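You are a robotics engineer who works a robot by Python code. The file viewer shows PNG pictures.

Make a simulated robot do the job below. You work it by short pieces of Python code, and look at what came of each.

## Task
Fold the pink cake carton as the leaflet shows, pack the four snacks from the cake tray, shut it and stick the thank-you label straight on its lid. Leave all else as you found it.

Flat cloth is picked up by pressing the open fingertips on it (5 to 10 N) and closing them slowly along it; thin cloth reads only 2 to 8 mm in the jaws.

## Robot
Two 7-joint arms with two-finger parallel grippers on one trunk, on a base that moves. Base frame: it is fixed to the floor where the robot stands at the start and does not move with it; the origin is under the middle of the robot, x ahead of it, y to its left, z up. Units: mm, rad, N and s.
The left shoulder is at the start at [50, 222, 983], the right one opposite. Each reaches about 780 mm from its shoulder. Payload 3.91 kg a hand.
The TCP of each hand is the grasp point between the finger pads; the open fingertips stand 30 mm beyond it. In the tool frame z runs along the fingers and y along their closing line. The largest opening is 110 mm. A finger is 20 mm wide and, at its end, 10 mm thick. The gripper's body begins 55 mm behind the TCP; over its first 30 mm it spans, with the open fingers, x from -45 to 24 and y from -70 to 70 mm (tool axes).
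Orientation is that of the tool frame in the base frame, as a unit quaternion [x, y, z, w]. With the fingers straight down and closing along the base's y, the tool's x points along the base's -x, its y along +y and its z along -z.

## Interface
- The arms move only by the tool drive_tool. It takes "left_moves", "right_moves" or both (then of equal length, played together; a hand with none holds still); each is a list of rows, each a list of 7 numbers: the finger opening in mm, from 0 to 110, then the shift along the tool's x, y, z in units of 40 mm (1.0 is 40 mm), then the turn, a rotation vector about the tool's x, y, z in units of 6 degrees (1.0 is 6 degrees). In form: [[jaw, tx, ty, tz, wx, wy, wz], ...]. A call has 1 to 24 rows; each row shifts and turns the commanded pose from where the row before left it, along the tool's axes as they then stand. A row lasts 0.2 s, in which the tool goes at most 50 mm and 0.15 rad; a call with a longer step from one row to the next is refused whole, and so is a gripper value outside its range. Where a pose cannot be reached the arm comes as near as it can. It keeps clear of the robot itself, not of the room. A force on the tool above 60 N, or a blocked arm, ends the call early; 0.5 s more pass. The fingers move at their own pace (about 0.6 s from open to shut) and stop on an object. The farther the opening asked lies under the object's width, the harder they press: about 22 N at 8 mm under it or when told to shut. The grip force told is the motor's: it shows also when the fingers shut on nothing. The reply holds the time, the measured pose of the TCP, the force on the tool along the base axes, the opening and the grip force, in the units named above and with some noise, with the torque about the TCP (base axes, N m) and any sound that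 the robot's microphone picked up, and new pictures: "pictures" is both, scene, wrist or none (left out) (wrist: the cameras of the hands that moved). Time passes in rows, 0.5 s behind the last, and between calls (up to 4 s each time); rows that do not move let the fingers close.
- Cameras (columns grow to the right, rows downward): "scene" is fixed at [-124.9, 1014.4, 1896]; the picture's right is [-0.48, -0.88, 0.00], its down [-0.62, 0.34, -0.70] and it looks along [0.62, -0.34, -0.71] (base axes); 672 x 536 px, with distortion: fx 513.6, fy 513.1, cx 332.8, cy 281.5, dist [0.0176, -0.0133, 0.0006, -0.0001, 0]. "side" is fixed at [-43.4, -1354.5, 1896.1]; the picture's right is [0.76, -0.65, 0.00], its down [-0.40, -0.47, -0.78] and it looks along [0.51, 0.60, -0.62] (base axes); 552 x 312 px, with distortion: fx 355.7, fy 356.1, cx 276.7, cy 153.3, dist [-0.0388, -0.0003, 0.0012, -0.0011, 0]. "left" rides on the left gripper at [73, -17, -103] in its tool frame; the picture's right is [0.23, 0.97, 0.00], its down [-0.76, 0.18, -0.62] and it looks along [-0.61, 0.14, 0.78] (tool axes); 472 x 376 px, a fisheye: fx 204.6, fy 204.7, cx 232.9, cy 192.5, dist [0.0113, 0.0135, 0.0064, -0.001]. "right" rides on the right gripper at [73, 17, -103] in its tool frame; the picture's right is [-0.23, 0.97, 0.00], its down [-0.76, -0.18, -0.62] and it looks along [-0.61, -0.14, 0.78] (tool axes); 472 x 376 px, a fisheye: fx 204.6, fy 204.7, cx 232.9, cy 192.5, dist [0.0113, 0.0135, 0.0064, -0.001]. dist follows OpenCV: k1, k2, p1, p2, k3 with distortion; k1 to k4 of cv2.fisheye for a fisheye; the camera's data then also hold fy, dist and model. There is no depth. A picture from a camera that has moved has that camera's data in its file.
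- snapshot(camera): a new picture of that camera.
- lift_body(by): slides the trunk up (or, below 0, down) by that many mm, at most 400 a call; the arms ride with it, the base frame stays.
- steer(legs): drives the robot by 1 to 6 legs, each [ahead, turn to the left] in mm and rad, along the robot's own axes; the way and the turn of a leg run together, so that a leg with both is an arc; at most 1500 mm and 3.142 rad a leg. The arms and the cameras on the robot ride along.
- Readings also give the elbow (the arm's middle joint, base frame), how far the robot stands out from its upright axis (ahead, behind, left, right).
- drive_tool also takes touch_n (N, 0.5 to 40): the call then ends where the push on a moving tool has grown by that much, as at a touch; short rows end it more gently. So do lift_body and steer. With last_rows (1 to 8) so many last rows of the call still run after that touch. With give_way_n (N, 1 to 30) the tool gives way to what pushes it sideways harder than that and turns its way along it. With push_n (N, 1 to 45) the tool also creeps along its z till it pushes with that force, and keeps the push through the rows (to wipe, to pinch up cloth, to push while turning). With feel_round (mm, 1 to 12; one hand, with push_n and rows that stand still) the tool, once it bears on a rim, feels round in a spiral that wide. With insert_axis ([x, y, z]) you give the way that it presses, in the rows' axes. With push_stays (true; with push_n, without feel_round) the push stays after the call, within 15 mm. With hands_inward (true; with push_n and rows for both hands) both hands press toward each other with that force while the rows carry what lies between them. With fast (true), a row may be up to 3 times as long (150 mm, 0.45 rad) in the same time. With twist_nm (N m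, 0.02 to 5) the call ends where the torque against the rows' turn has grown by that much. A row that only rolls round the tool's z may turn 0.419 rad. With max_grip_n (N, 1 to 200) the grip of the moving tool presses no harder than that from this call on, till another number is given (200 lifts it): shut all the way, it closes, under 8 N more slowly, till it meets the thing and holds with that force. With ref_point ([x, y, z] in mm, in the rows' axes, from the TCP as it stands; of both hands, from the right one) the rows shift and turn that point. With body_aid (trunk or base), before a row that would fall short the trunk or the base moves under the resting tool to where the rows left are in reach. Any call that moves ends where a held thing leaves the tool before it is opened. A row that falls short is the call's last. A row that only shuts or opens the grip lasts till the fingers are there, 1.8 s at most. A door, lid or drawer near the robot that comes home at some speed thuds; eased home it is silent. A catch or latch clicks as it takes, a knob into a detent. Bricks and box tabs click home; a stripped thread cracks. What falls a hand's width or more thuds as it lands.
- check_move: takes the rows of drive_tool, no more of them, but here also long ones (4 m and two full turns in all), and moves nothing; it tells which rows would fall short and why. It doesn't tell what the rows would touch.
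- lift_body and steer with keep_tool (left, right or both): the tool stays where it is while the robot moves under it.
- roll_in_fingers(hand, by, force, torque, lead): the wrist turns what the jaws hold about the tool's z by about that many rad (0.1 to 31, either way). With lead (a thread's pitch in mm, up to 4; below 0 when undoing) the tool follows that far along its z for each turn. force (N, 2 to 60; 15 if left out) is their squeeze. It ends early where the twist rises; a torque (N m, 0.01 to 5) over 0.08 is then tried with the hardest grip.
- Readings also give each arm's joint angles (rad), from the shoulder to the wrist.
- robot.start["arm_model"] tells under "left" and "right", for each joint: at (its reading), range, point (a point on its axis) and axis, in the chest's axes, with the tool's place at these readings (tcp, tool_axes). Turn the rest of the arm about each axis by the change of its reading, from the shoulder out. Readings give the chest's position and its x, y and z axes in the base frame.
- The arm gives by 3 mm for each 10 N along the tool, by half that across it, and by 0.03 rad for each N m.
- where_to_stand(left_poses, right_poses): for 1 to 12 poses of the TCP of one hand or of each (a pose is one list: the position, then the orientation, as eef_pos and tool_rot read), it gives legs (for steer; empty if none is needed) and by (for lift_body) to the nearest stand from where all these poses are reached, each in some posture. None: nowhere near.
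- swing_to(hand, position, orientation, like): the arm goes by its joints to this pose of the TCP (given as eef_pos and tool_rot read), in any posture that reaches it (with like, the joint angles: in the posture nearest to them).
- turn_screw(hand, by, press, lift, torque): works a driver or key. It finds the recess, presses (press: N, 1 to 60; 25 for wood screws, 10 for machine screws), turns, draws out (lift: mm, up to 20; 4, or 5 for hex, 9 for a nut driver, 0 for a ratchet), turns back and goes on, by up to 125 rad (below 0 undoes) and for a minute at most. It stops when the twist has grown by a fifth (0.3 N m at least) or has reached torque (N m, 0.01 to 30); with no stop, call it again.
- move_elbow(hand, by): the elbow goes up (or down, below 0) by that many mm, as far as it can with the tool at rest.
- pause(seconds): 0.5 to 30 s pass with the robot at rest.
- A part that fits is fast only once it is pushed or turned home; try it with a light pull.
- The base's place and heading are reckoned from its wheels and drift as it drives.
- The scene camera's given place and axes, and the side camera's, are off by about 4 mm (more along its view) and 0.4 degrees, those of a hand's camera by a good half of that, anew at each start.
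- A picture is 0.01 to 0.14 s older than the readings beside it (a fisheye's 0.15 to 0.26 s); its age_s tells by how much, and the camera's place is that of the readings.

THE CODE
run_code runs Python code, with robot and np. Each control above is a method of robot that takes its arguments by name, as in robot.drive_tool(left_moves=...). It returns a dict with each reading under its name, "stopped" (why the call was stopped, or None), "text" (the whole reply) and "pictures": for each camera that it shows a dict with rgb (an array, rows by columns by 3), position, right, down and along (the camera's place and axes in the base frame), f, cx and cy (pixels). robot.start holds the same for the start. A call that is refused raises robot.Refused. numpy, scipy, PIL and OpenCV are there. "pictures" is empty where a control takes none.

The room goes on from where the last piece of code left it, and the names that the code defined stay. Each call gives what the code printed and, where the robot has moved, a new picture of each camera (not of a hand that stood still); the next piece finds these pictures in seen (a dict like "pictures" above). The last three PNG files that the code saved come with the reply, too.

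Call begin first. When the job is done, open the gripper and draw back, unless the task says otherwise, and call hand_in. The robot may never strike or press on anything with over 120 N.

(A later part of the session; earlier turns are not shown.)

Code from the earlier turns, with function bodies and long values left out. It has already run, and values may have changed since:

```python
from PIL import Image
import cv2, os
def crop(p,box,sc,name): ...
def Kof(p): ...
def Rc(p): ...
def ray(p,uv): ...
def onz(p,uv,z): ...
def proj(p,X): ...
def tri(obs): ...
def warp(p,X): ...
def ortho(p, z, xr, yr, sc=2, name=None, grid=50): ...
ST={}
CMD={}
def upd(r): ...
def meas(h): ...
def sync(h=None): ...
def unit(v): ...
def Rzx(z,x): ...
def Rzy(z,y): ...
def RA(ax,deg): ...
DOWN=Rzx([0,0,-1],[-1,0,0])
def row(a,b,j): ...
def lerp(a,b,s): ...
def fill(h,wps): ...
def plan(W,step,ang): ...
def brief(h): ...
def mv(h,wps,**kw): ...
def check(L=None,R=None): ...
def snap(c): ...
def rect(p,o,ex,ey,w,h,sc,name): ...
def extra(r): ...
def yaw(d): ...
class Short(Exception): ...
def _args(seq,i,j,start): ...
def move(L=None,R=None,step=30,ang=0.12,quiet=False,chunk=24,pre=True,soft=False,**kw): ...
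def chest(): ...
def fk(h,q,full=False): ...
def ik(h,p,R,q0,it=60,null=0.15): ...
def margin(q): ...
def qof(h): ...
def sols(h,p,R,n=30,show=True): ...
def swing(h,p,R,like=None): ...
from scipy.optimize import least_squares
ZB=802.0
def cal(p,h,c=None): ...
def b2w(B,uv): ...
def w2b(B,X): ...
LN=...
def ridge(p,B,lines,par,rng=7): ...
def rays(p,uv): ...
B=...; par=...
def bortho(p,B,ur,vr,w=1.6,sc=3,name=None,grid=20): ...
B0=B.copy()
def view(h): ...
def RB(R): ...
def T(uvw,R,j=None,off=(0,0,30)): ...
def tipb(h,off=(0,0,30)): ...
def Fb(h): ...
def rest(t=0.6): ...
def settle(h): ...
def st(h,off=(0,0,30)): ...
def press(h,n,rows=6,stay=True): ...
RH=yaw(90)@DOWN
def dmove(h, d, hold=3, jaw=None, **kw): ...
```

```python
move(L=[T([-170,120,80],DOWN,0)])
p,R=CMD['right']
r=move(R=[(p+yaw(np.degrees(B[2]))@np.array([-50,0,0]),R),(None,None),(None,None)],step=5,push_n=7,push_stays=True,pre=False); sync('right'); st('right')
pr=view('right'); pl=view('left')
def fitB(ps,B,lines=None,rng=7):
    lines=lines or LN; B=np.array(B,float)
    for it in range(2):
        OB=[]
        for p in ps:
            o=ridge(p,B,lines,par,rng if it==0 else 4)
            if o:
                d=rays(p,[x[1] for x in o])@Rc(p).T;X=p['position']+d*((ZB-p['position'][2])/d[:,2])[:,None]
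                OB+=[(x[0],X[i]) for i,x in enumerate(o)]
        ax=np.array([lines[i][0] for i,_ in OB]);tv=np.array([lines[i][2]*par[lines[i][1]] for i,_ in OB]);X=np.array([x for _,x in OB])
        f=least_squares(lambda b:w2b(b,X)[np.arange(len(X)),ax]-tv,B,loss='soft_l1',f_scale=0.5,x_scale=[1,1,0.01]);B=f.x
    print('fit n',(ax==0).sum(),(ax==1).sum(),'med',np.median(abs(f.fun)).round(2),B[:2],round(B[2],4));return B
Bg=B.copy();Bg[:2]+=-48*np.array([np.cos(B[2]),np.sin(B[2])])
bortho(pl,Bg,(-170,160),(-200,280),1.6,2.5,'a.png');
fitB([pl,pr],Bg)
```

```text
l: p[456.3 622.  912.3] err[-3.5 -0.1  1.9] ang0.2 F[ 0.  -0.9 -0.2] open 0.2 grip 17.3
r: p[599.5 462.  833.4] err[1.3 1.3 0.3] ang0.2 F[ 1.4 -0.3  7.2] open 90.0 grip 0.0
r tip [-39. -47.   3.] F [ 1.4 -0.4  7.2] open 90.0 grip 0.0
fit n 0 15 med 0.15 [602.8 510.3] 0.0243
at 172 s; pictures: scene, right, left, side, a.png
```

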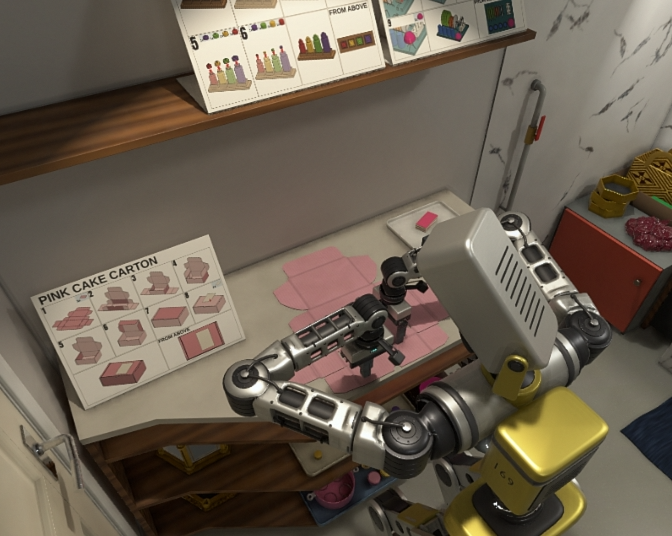

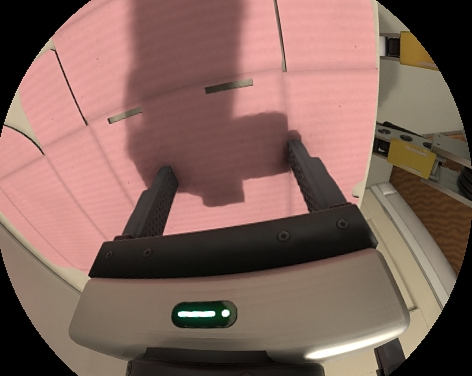

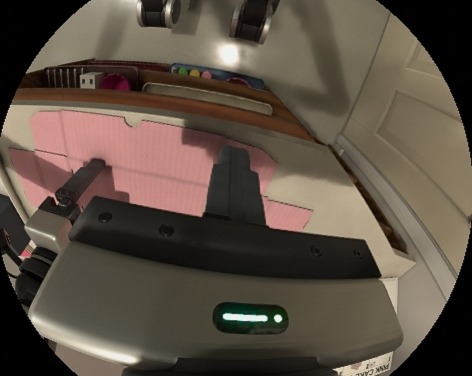

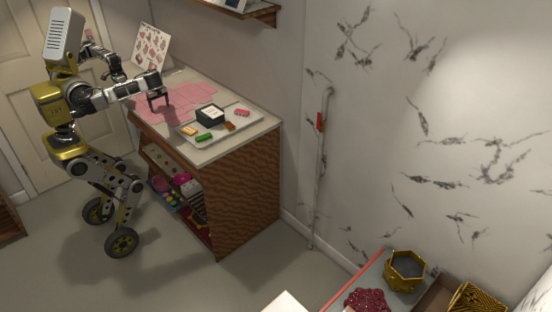

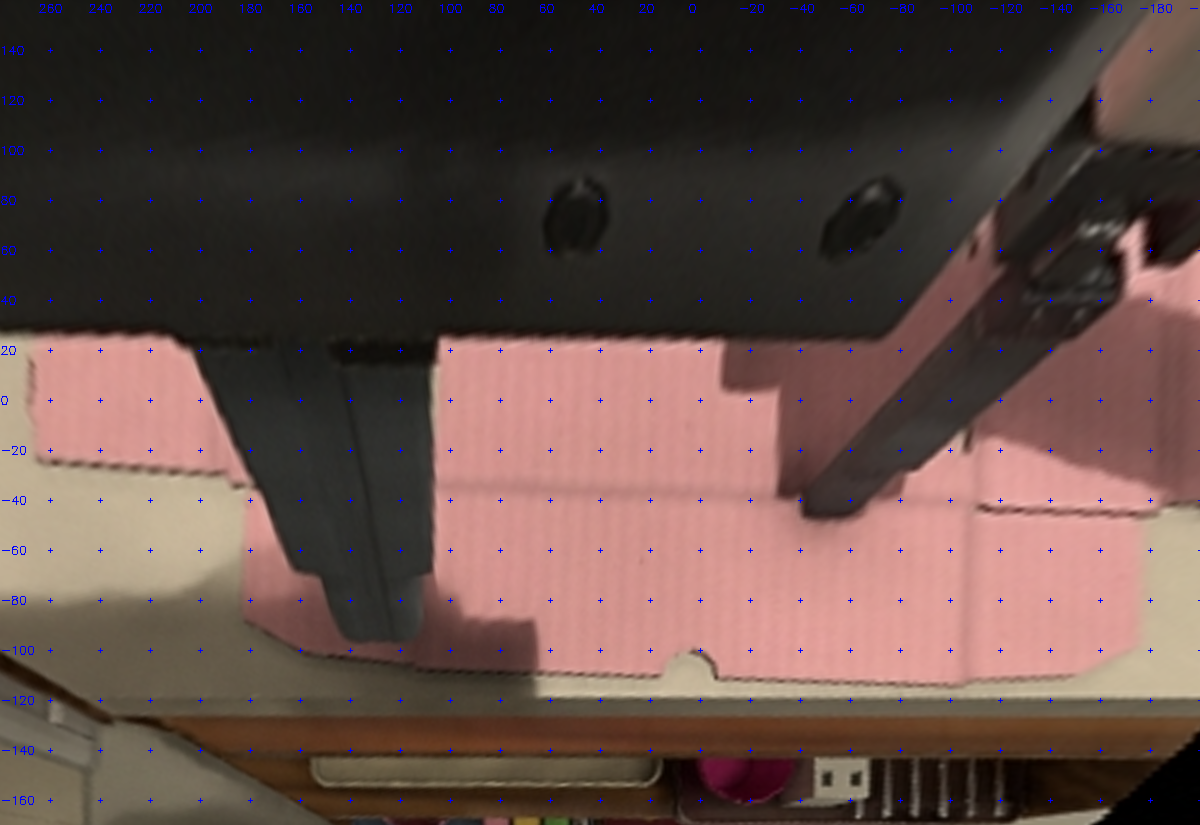

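```python
sync('right'); dmove('right',[0,0,30],hold=0); move(R=[T([0,-60,90],RH,90)],L=[T([-30,140,110],yaw(-90)@DOWN,110)])
pr=view('right'); pl=view('left')
Bg=np.array([625,510.3,0.0243])
B=fitB([pl,pr],Bg); fitB([pl],B); fitB([pr],B)
bortho(pl,B,(-180,160),(-200,280),1.6,2.5,'a.png');
```

```text
l: p[596.5 648.5 939.8] err[-2.1 -0.9 -0.6] ang0.3 F[0.2 0.3 0.5] open 110.3 grip 0.1
r: p[637.8 449.7 917.5] err[-1.3 -1.6 -2.9] ang0.5 F[-0.3  0.   0.1] open 90.1 grip 0.0
fit n 47 25 med 0.36 [624.5 510.9] 0.0239
fit n 22 12 med 0.37 [624.1 511.2] 0.0224
fit n 26 13 med 0.29 [624.6 510.7] 0.0243
at 178 s; pictures: scene, right, left, side, a.png
```

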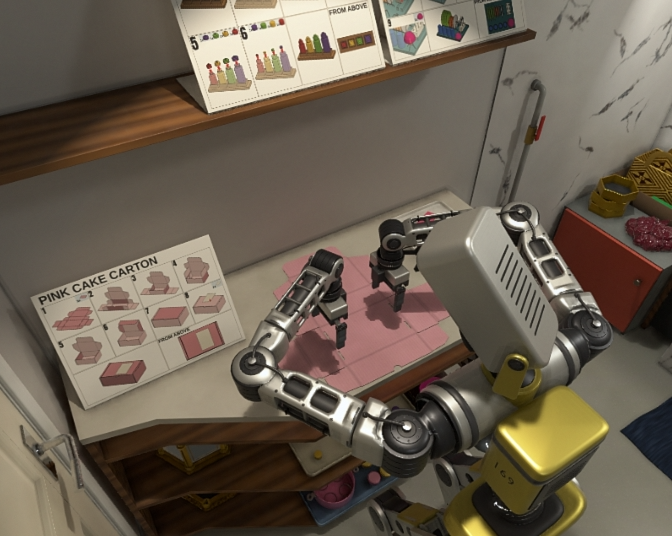

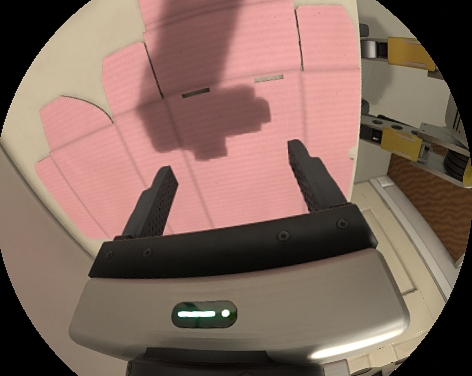

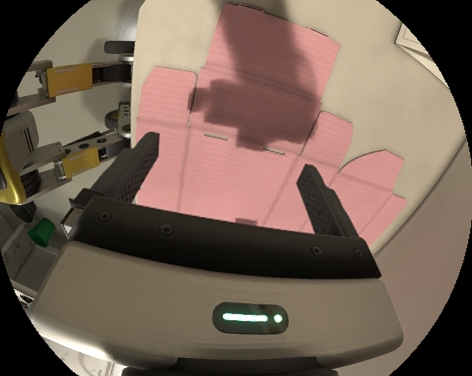

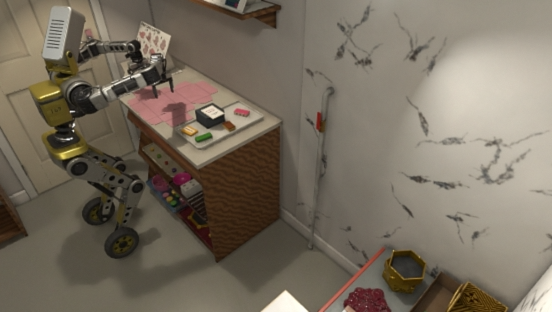

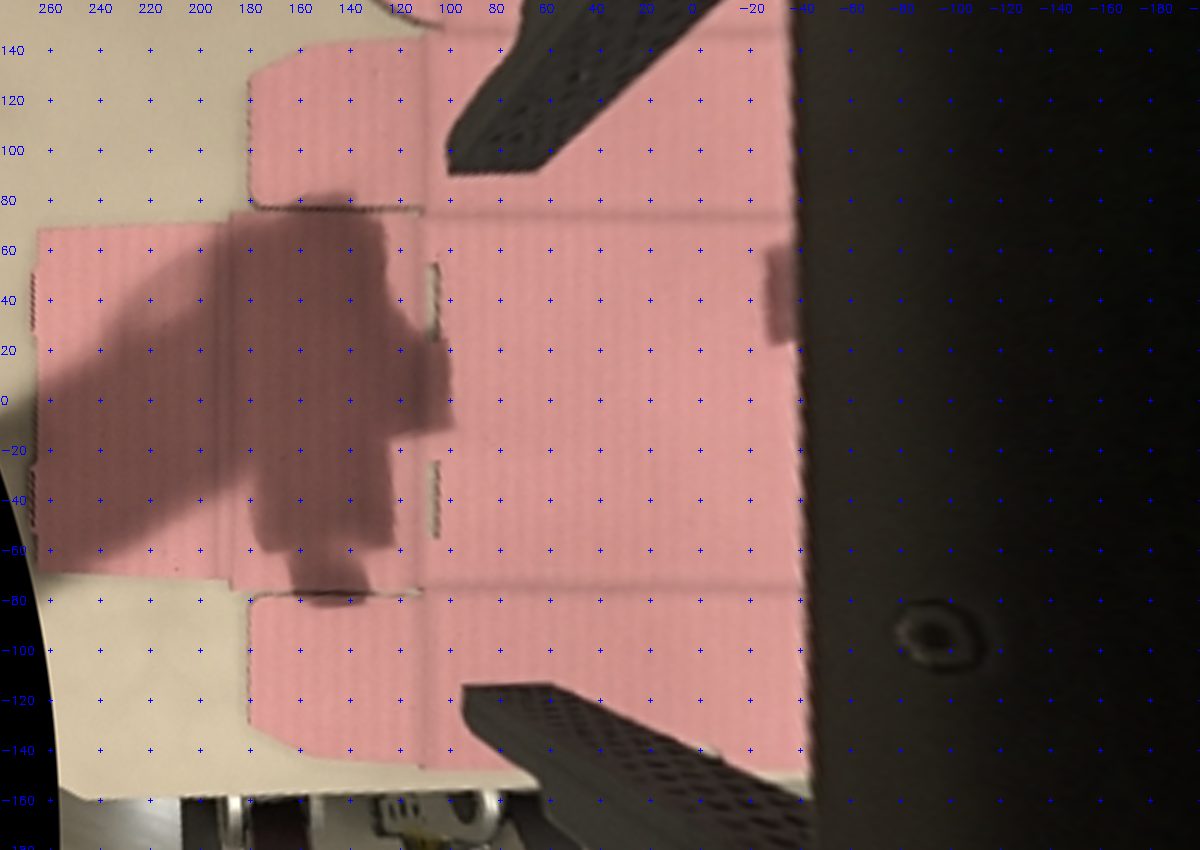

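```python
def hold(h,uv,R,jaw,n=18):
    mv(h,[T([uv[0],uv[1],25],R,jaw)],quiet=True); rest(0.5); sync(h)
    mv(h,[T([uv[0],uv[1],7],R,jaw)],step=10,quiet=True)
    mv(h,[T([uv[0],uv[1],-5],R,jaw)],step=1.5,touch_n=3,soft=True,quiet=True)
    press(h,n)
hold('right',(10,-50),RH,90,20)
RL=RA([0,1,0],-2)@yaw(-90)@DOWN; oA=(0,-55,30)
move(L=[T([-149.5,55,25],RL,110,oA)]); rest(); sync('left')
move(L=[T([-149.5,55,6],RL,110,oA)],step=10)
move(L=[T([-149.5,55,-4],RL,110,oA)],step=1,touch_n=2.5,soft=True,quiet=True); rest(); st('left',oA)
for i in range(10):
    fz=Fb('left')[2]
    dmove('left',[1,0,float(np.clip((fz-2)*0.3,-0.6,0.6))]); st('left',oA)
    if Fb('left')[0]<-7: break
```

```text
[]
r tip [  8.3 -50.5   1.9] F [-4.1  0.3 19.2] open 90.0 grip 0.1
l: p[526.2 562.4 859.2] err[-1.4 -1.2  1.9] ang0.1 F[-0.1 -0.2 -0.5] open 110.3 grip 0.0
l: p[526.7 564.9 838.2] err[-0.9  1.3 -0.1] ang0.2 F[ 0.  -1.2  0.2] open 110.3 grip 0.1
l tip [-149.9   56.1    0.8] F [ 0.4 -0.1  0.8] open 110.3 grip 0.1
l tip [-148.4   55.7    0.1] F [0.2 0.9 3.2] open 110.3 grip 0.0
l tip [-148.4   55.7    0.1] F [-1.1 -0.4  2.6] open 110.3 grip 0.0
l tip [-147.5   54.9   -0.3] F [-1.1 -1.3  1.5] open 110.3 grip 0.1
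l tip [-147.1   55.    -0.4] F [-3.2 -0.3  0.7] open 110.3 grip 0.0
l tip [-147.4   55.7   -0.4] F [-5.3  1.5  3.8] open 110.3 grip 0.1
l tip [-147.4   55.7   -0.4] F [-5.6 -1.6  1.4] open 110.3 grip 0.0
l tip [-147.1   56.    -0.4] F [-8.1  0.9  2.2] open 110.3 grip 0.8
at 196 s; pictures: scene, right, left, side
```

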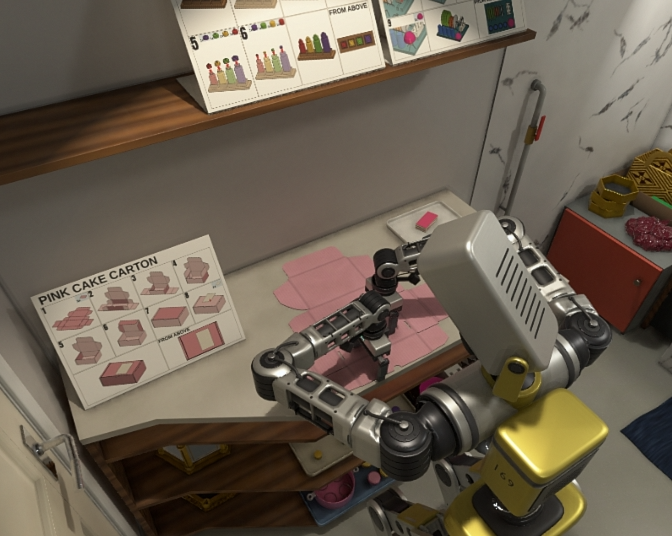

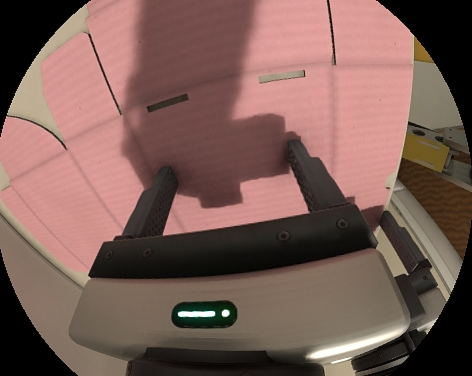

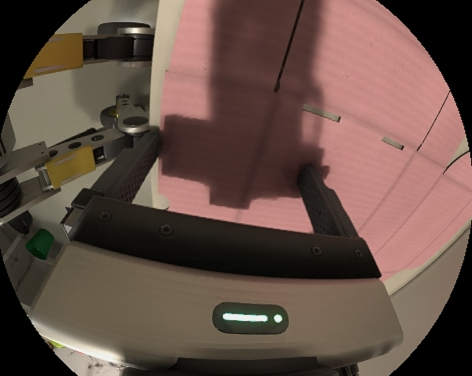

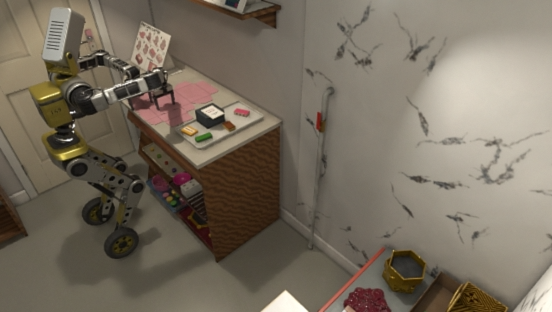

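```python
def cmdb(h,off=(0,0,30)): p,R=CMD[h]; return w2b(B,p+R@np.array(off,float))
c0=cmdb('left',oA); print(c0)
rr=-74-c0[0]
def fw(th,r_,ph): return T([-74-r_*np.cos(np.radians(th)),c0[1],0.3+r_*np.sin(np.radians(th))],RA([0,1,0],-ph)@yaw(-90)@DOWN,110,oA)
move(L=[fw(th,rr,2+th*0.8) for th in (2,5,9,13,17,21,25)]+[(None,None)]*3); st('left',oA); st('right')
```

```text
[-142.9   56.     0.8]
l: p[525.  566.3 876.1] err[-1.4  1.7 -2.2] ang0.1 F[-0.2  0.4 -0.6] open 110.3 grip 0.1
l tip [-137.8   57.8   27.3] F [-0.2  0.4 -0.6] open 110.3 grip 0.1
r tip [  9.2 -50.6   3.2] F [-0.2 -1.8 20.4] open 90.0 grip 0.0
at 198 s; pictures: scene, left, side
```

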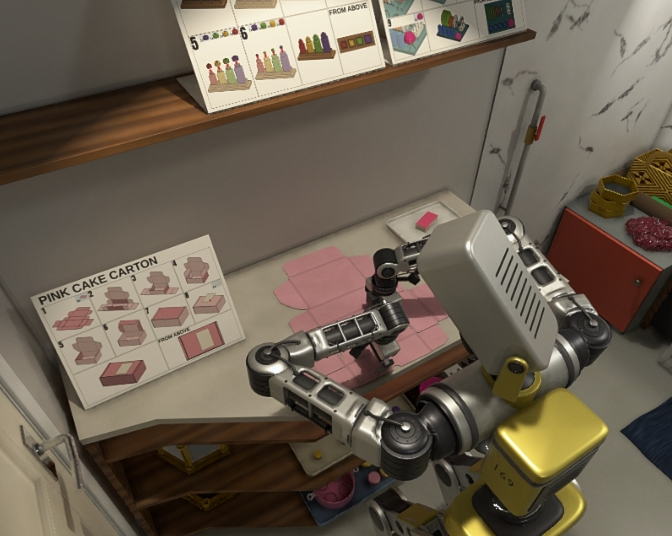

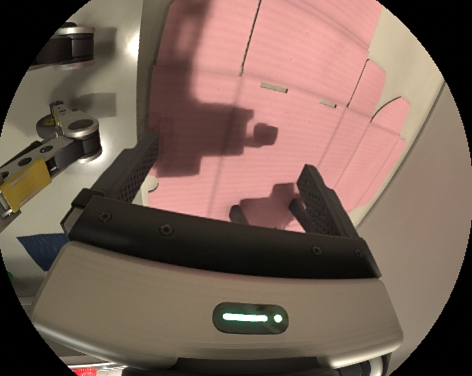

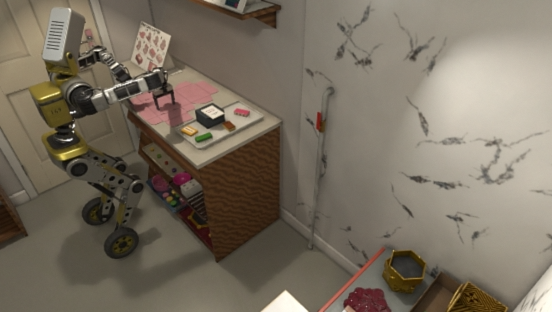

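```python
ANG=dict(F=0,K=0,FL=0,FR=0,KL=0,KR=0,SL=0,SR=0,ML=0,MR=0,IL=0,IR=0,D=0,DL=0,DR=0,U=0)
HW=1.0
def hinge(pt,ax,deg):
    M=np.eye(4);R=RA(ax,deg);pt=np.array([pt[0],pt[1],HW]);M[:3,:3]=R;M[:3,3]=pt-R@pt;return M
def frames(A):
    Fm={'base':np.eye(4)}
    Fm['F']=hinge((-74,0),(0,1,0),A['F']);Fm['K']=hinge((74,0),(0,-1,0),A['K'])
    Fm['D']=Fm['K']@hinge((147,0),(0,-1,0),A['D']);Fm['U']=Fm['D']@hinge((292,0),(0,-1,0),A['U'])
    for s_,c in ((1,'L'),(-1,'R')):
        ax=(s_,0,0)
        Fm['F'+c]=Fm['F']@hinge((0,110*s_),ax,A['F'+c]);Fm['K'+c]=Fm['K']@hinge((0,110*s_),ax,A['K'+c])
        Fm['S'+c]=hinge((0,113*s_),ax,A['S'+c]);Fm['M'+c]=Fm['S'+c]@hinge((0,187*s_),ax,A['M'+c]);Fm['I'+c]=Fm['M'+c]@hinge((0,193*s_),ax,A['I'+c])
        Fm['D'+c]=Fm['D']@hinge((0,102*s_),ax,A['D'+c])
    return Fm
POLY={'base':[(-74,-113),(-74,113),(74,113),(74,-113)],'F':[(-74,-110),(-74,110),(-146.5,110),(-146.5,10),(-139,7),(-136,0),(-139,-7),(-146.5,-10),(-146.5,-110)],'K':[(74,-110),(74,110),(147,110),(147,-110)],'D':[(147,-102),(147,102),(292,102),(292,-102)],'U':[(292,-98),(292,98),(345,95),(358,82),(358,-82),(345,-95)]}
for s_,c in ((1,'L'),(-1,'R')):
    ear=[(77.5,110),(77.5,176),(81,180),(130,180),(143,153),(145,110)]
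    POLY['K'+c]=[(a,b*s_) for a,b in ear];POLY['F'+c]=[(-a,b*s_) for a,b in ear]
    POLY['S'+c]=[(a,b*s_) for a,b in [(-75,113),(75,113),(75,187),(-75,187)]]
    POLY['M'+c]=[(a,b*s_) for a,b in [(-71.5,187),(71.5,187),(71.5,193),(-71.5,193)]]
    POLY['I'+c]=[(a,b*s_) for a,b in [(-71.5,193),(71.5,193),(69,265.5),(53,265.5),(51,268.5),(28,268.5),(26,265.5),(-26,265.5),(-28,268.5),(-51,268.5),(-53,265.5),(-69,265.5)]]
    POLY['D'+c]=[(a,b*s_) for a,b in [(149,102),(152,114),(159,127),(172,141),(190,154),(212,166),(266,166),(287,102)]]
def ppt(A,k,uv):
    M=frames(A)[k];uv=np.array(uv,float);X=np.concatenate([uv,np.full(uv.shape[:-1]+(1,),HW)],-1);return X@M[:3,:3].T+M[:3,3]
def overlay(p,A=None,Bx=None,sc=2.5,box=None,name=None,keys=None,col=(0,255,0)):
    A=A or ANG;Bx=B if Bx is None else Bx
    H,W_=p['rgb'].shape[:2];box=box or (0,0,W_,H)
    im=np.array(Image.fromarray(p['rgb']).crop(box).resize((int((box[2]-box[0])*sc),int((box[3]-box[1])*sc)),Image.BICUBIC))
    for k,pl_ in POLY.items():
        if keys is not None and k not in keys: continue
        V=ppt(A,k,pl_);V=np.vstack([V,V[:1]])
        for a,b in zip(V[:-1],V[1:]):
            n=max(2,int(np.linalg.norm(b-a)/4));uv=(proj(p,b2w(Bx,a+np.linspace(0,1,n)[:,None]*(b-a)))+0.5-box[:2])*sc-0.5
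            for x in uv:
                if abs(x).max()<5000: cv2.circle(im,(int(round(x[0])),int(round(x[1]))),1,col,-1)
    if name: Image.fromarray(im).save(name)
    return im
pl=view('left');pr=view('right')
overlay(pl,box=(100,0,420,240),sc=4,name='a.png');overlay(pr,box=(200,0,472,240),sc=4,name='b.png');
```

```text
at 199 s; pictures: scene, side, a.png, b.png
```

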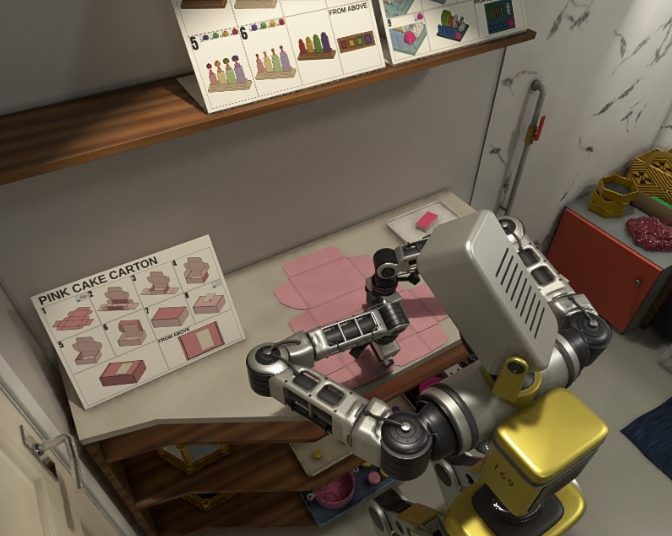

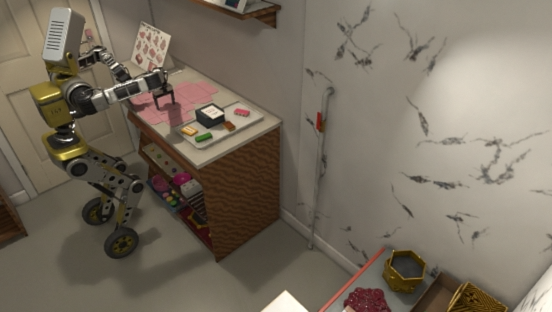

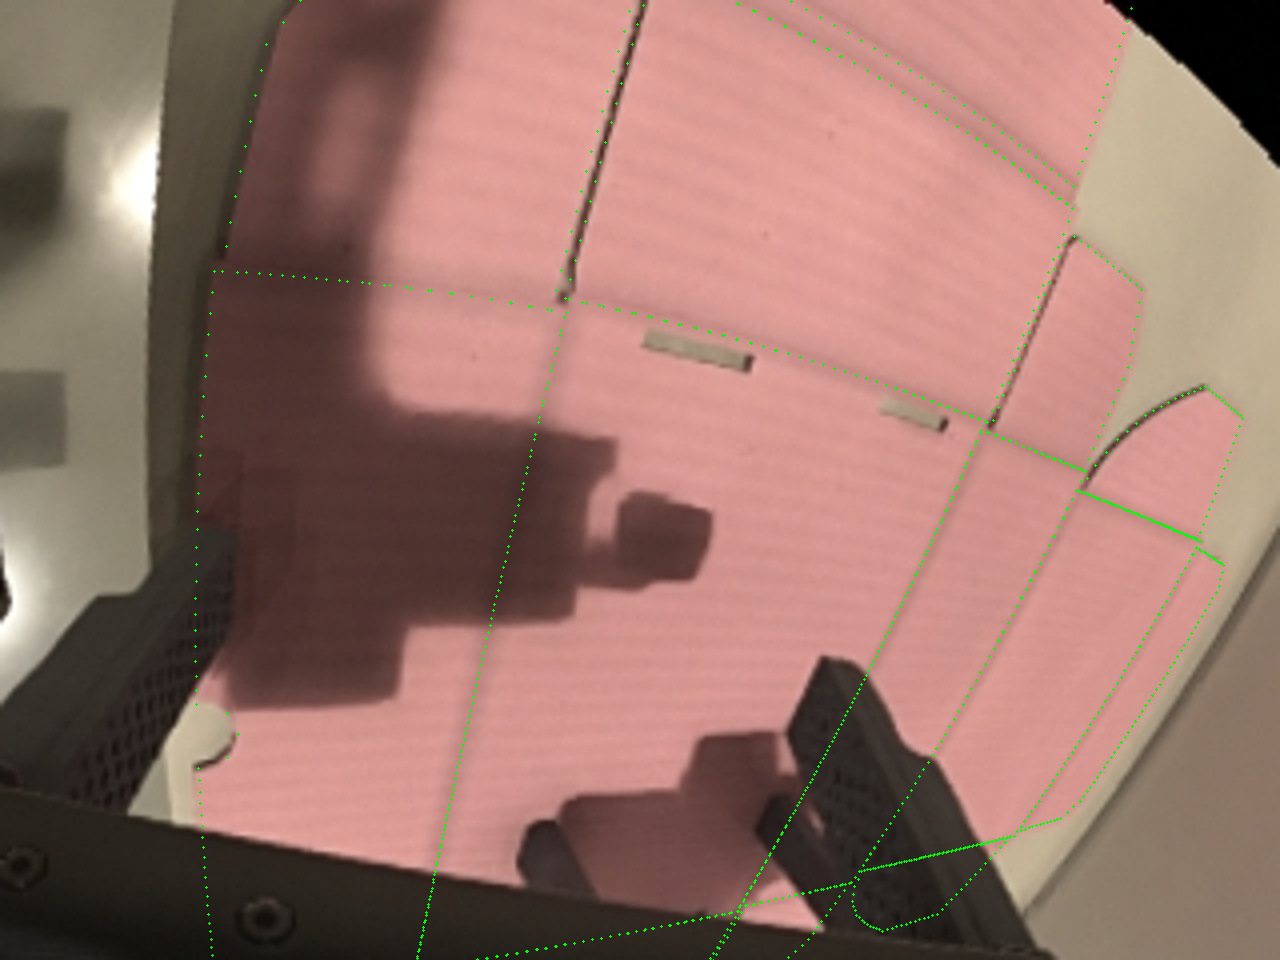

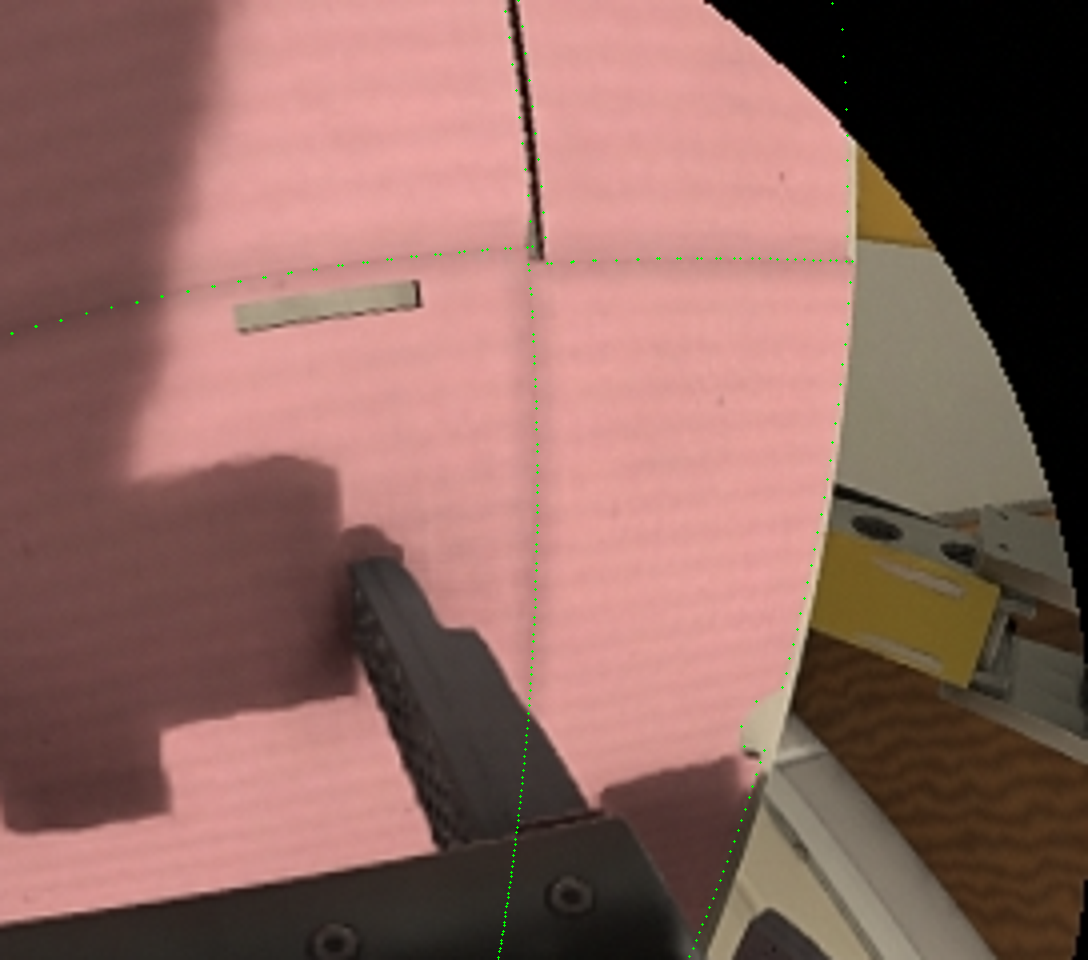

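```python
sync('right'); dmove('right',[0,0,50],hold=0)
move(L=[T([-60,120,70],DOWN,0),T([86,225,25],DOWN,0)],R=[T([10,-120,70],DOWN,0),T([86,-225,25],DOWN,0)]); rest(); sync()
move(L=[T([86,225,6],DOWN,0)],R=[T([86,-225,6],DOWN,0)],step=10)
for h,v in (('left',225),('right',-225)):
    mv(h,[T([86,v,-5],DOWN,0)],step=1.5,touch_n=2.5,soft=True,quiet=True); st(h)
d=yaw(np.degrees(B[2]))
r=move(L=[(CMD['left'][0]+d@[-52,0,0],None)],R=[(CMD['right'][0]+d@[-46,0,0],None)],step=3,push_n=3,pre=False); sync(); st('left');st('right')
dmove('left',[4,0,0],hold=0);dmove('right',[4,0,0],hold=0)
move(L=[(CMD['left'][0]+[0,0,30],None),T([-40,140,110],yaw(-90)@DOWN,110)],R=[(CMD['right'][0]+[0,0,30],None),T([-40,-100,110],RH,90)])
pr=view('right'); pl=view('left')
overlay(pl,sc=2.5,name='a.png');
```

```text
l: p[703.3 736.3 852.8] err[-1.8 -1.6 -2.6] ang0.3 F[ 0.4 -0.6 -0.2] open 0.0 grip 15.4
r: p[717.6 286.4 844.6] err[  1.8  -1.6 -10.8] ang0.3 F[ 0.  -0.3  0.3] open 0.0 grip 16.9
l: p[705.5 736.8 837.5] err[ 0.4 -1.1  1.1] ang0.4 F[ 0.  -0.3  1.1] open 0.0 grip 15.1
r: p[715.3 290.5 836. ] err[-0.5  2.5 -0.4] ang0.3 F[ 0.2 -0.8 -0.4] open 0.0 grip 16.4
l tip [ 87.  225.2  -0.5] F [-0.3  0.2  0.7] open 0.0 grip 15.7
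r tip [  84.3 -222.1   -0.5] F [-0.6 -1.1  1. ] open 0.0 grip 16.4
l: p[654.  738.2 830.4] err[-0.1  1.1  0.5] ang0.2 F[2.5 0.9 2.8] open 0.0 grip 15.9
r: p[668.9 287.  830.1] err[ 0.8 -2.8  0.2] ang0.1 F[1.9 0.  4. ] open 0.0 grip 16.6
l tip [ 35.  226.4   0. ] F [2.5 0.8 2.8] open 0.0 grip 15.9
r tip [  39.1 -224.9   -0.3] F [ 1.9 -0.   4. ] open 0.0 grip 16.6
l: p[579.  649.8 939.9] err[-2.1 -0.1 -0.5] ang0.3 F[-0.4 -0.1  0.4] open 110.2 grip 0.1
r: p[584.  411.7 937.8] err[-2.9  1.8 -2.6] ang0.3 F[ 0.4 -0.2  0.7] open 89.7 grip 0.0
at 221 s; pictures: scene, right, left, side, a.png
```

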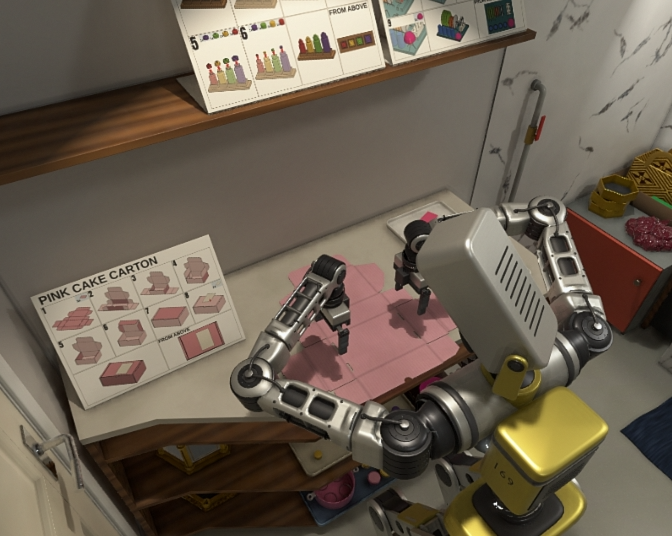

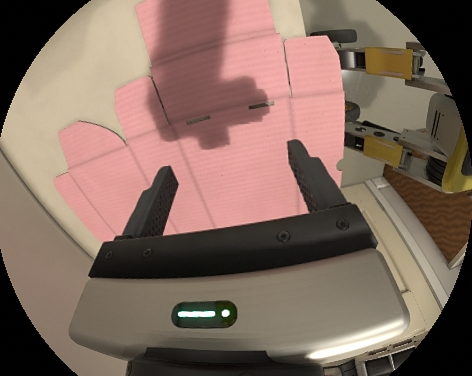

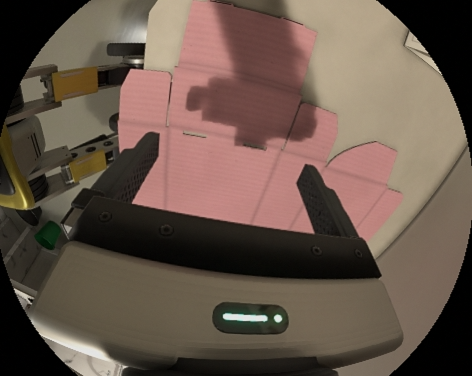

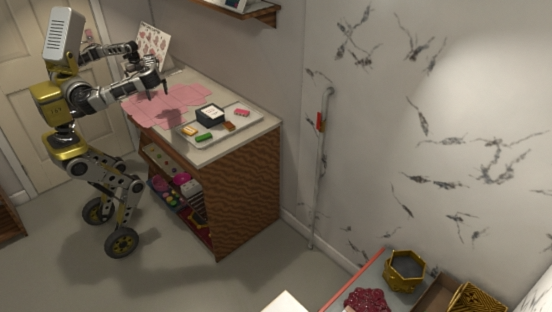

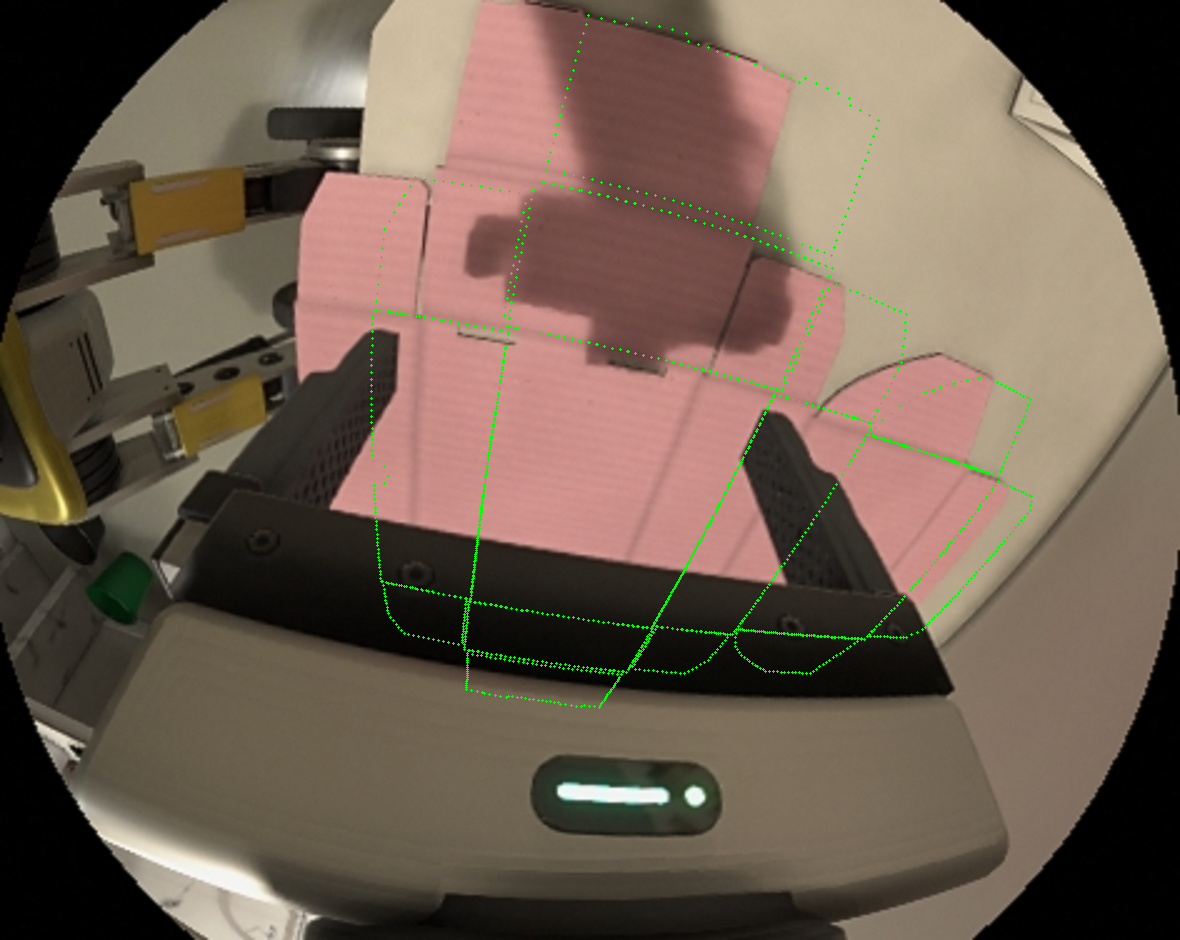

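```python
B=fitB([pl,pr],[582,510,0.033])
TE=[b2w(B0,[-164,v,0]) for v in (-200,200)]; print('table edge',w2b(B,TE))
sync()
hold('right',(15,-55),RH,90,18)
# left: closed fingers, pointing down and forward
RF=RA([0,1,0],-45)@yaw(-90)@DOWN
wp=[T([-120,100,100],yaw(-90)@DOWN,0),T([-170,60,60],RF,0),T([-175,60,-10],RF,0),T([-140,60,-12],RF,0),T([-135,60,20],RF,0),T([-100,60,45],RF,0),T([-50,60,50],RF,0)]
check(L=wp)
```

```text
fit n 45 31 med 0.24 [580.3 509.2] 0.0299
table edge [[-103.7 -203.3    0. ]
 [-112.9  196.6    0. ]]
[]
r tip [ 14.5 -52.9   2.6] F [-1.2 -3.  18. ] open 89.7 grip 0.3
left hand would fall short: row 2, 3, 4, 5, 6 (row 2: joint 4 at its end (1 is at the shoulder); short by 54.0 mm and 0.436 rad; another posture of the arm reaches the last pose; with body_aid the robot looks for a place from which the rows are in reach)
at 226 s; pictures: scene, right, side
```

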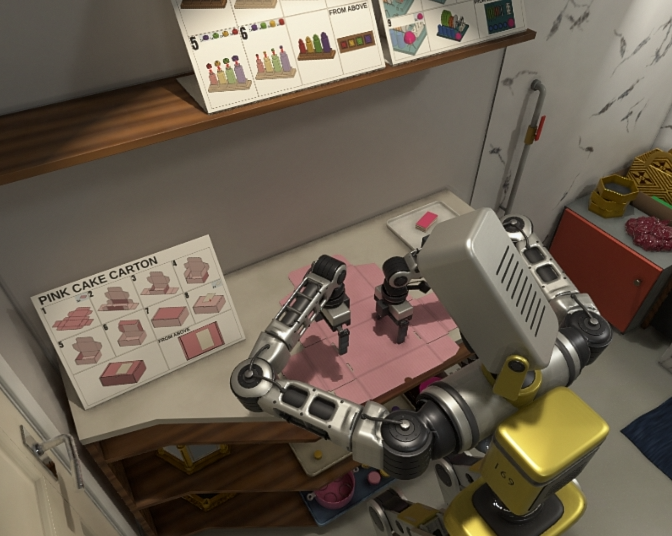

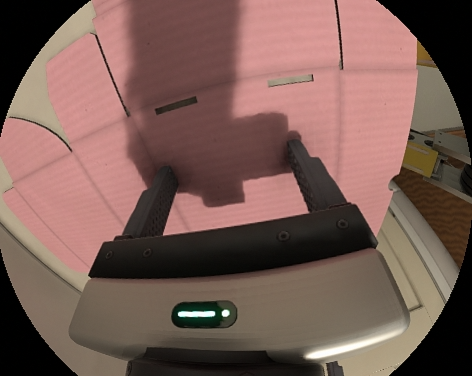

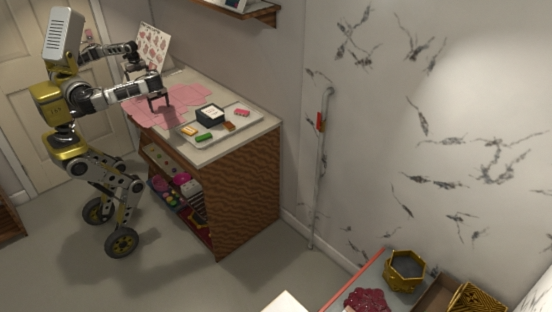

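```python
def liftoff(h,dz=30):
    dmove(h,[0,0,dz],hold=0); rest(0.5); sync(h)
liftoff('right')
r=upd(robot.lift_body(by=90,keep_tool='both')); print(extra(r)); rest(); sync(); st('left'); st('right'); print(ST['chest position'])
zf=unit([0.55,-0.4,-0.73]); RF=Rzy(zf,[1,0,0.75])
print(RF.round(2).tolist())
wp=[T([-120,100,100],yaw(-90)@DOWN,0),T([-170,40,60],RF,0),T([-175,40,-15],RF,0),T([-140,40,-18],RF,0),T([-135,40,20],RF,0),T([-100,40,45],RF,0),T([-50,40,50],RF,0)]
check(L=wp)
```

```text
[]
l tip [  2.9 139.8 107.9] F [ 0.3  0.5 -0.3] open 110.2 grip 0.1
r tip [ 15.6 -52.9  25.6] F [-0.5 -0.7  0.1] open 89.7 grip 0.0
[149.1, 488.5, 1169.1]
[[0.24, 0.8, 0.55], [0.92, 0.0, -0.4], [-0.32, 0.6, -0.73]]
left hand would fall short: row 2, 3 (row 2: joint 4 at its end (1 is at the shoulder); short by 45.0 mm and 0.367 rad; another posture of the arm reaches the last pose; with body_aid the robot looks for a place from which the rows are in reach)
at 230 s; pictures: scene, right, side
```

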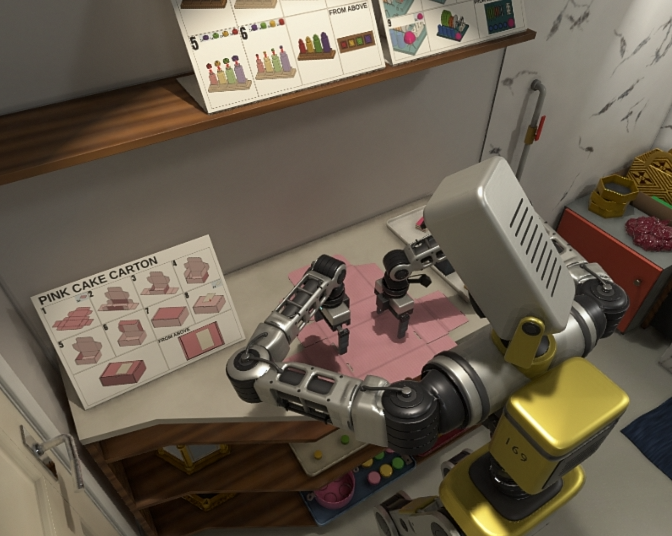

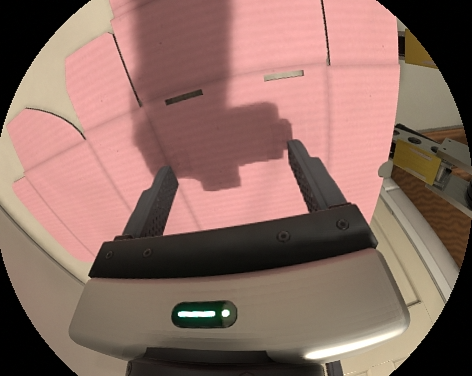

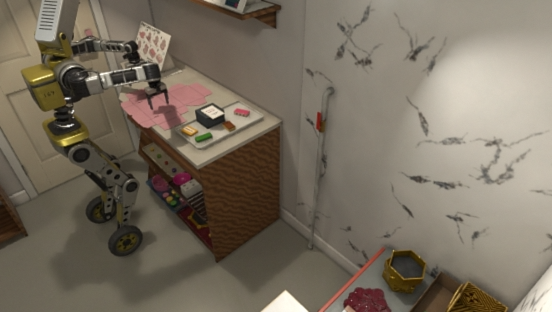

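```python
for j4 in (0.04,0.5,2.51):
    q=qof('left').copy();q[3]=j4;_,_,pts,_=fk('left',q,True);print(j4,np.linalg.norm(pts[5]-pts[1]))
RV=yaw(-90)@DOWN
RF=RA([0,1,0],-30)@RV
wp=[T([-120,70,100],RV,0),T([-175,55,50],RV,0),T([-170,55,-15],RA([0,1,0],-15)@RV,0),T([-140,55,-22],RF,0),T([-135,55,20],RF,0),T([-100,55,45],RF,0),T([-50,55,50],RF,0)]
check(L=wp)
```

```text
0.04 586.3224855721644
0.5 577.3288261027237
2.51 220.07653866819192
every row is in reach
at 230 s; pictures: scene, side
```

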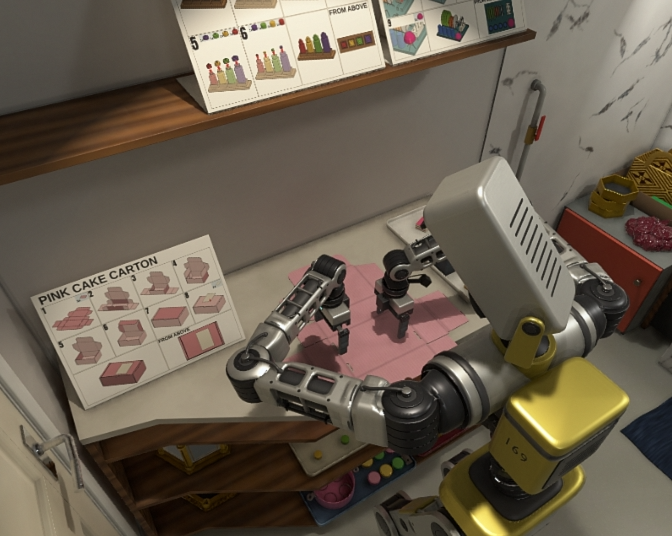

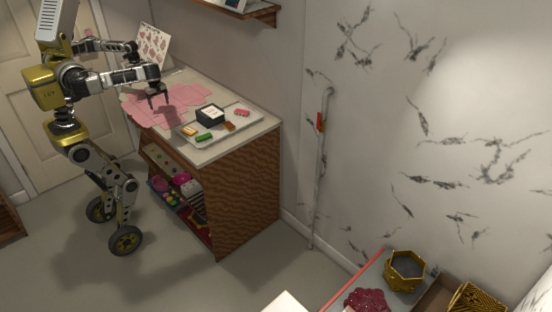

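```python
hold('right',(15,-55),RH,90,18)
move(L=wp[:3]+[T([-153,55,-22],RF,0)]); rest(); sync('left'); move(L=[T([-151,55,-22],RF,0)]); rest(2); st('left'); F0=Fb('left')
def fwall(th,v=55,s_=20):
    t=np.radians(th); n=np.array([0.866,0.5]); d=np.array([0.5,-0.866])
    if th<=60: x=np.array([-74-72.5*np.cos(t),1+72.5*np.sin(t)])-10*n+s_*d
    else: x=np.array([-74-(72.5-s_)*np.cos(t),1+(72.5-s_)*np.sin(t)])-10*n
    return T([x[0],v,x[1]],RF,0)
th0=0
for th in (4,10,20,40,60):
    move(L=[fwall(t) for t in np.linspace(th0,th,4)[1:]],step=6,quiet=True); th0=th; rest(2); print(th,tipb('left'),Fb('left')-F0)
pr=view('right');A=dict(ANG,F=60);overlay(pr,A,name='a.png');
```

```text
[]
r tip [ 15.2 -56.2   2.9] F [-2.8 -3.7 17.4] open 89.8 grip 0.2
l: p[409.7 559.6 805.9] err[-1.1  0.5  1.5] ang0.4 F[-0.4 -0.5  0. ] open 0.1 grip 17.3
l: p[411.5 556.7 804.2] err[-1.3 -2.5 -0.2] ang0.3 F[ 0.8  0.5 -0.3] open 0.1 grip 17.4
l tip [-152.4   52.9  -22. ] F [ 0.4 -0.  -1.2] open 0.1 grip 17.1
4 [-144.6   53.7  -17.1] [-0.9  0.   0.3]
10 [-143.9   53.2   -8.4] [-1.1  2.1 -0.8]
20 [-141.6   54.1    2.6] [-2.9  1.5 -1.2]
40 [-129.9   53.9   24.9] [-4.4  3.1 -0.2]
60 [-111.1   54.6   43.2] [-4.4  2.   1.1]
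at 258 s; pictures: scene, right, left, side, a.png
```

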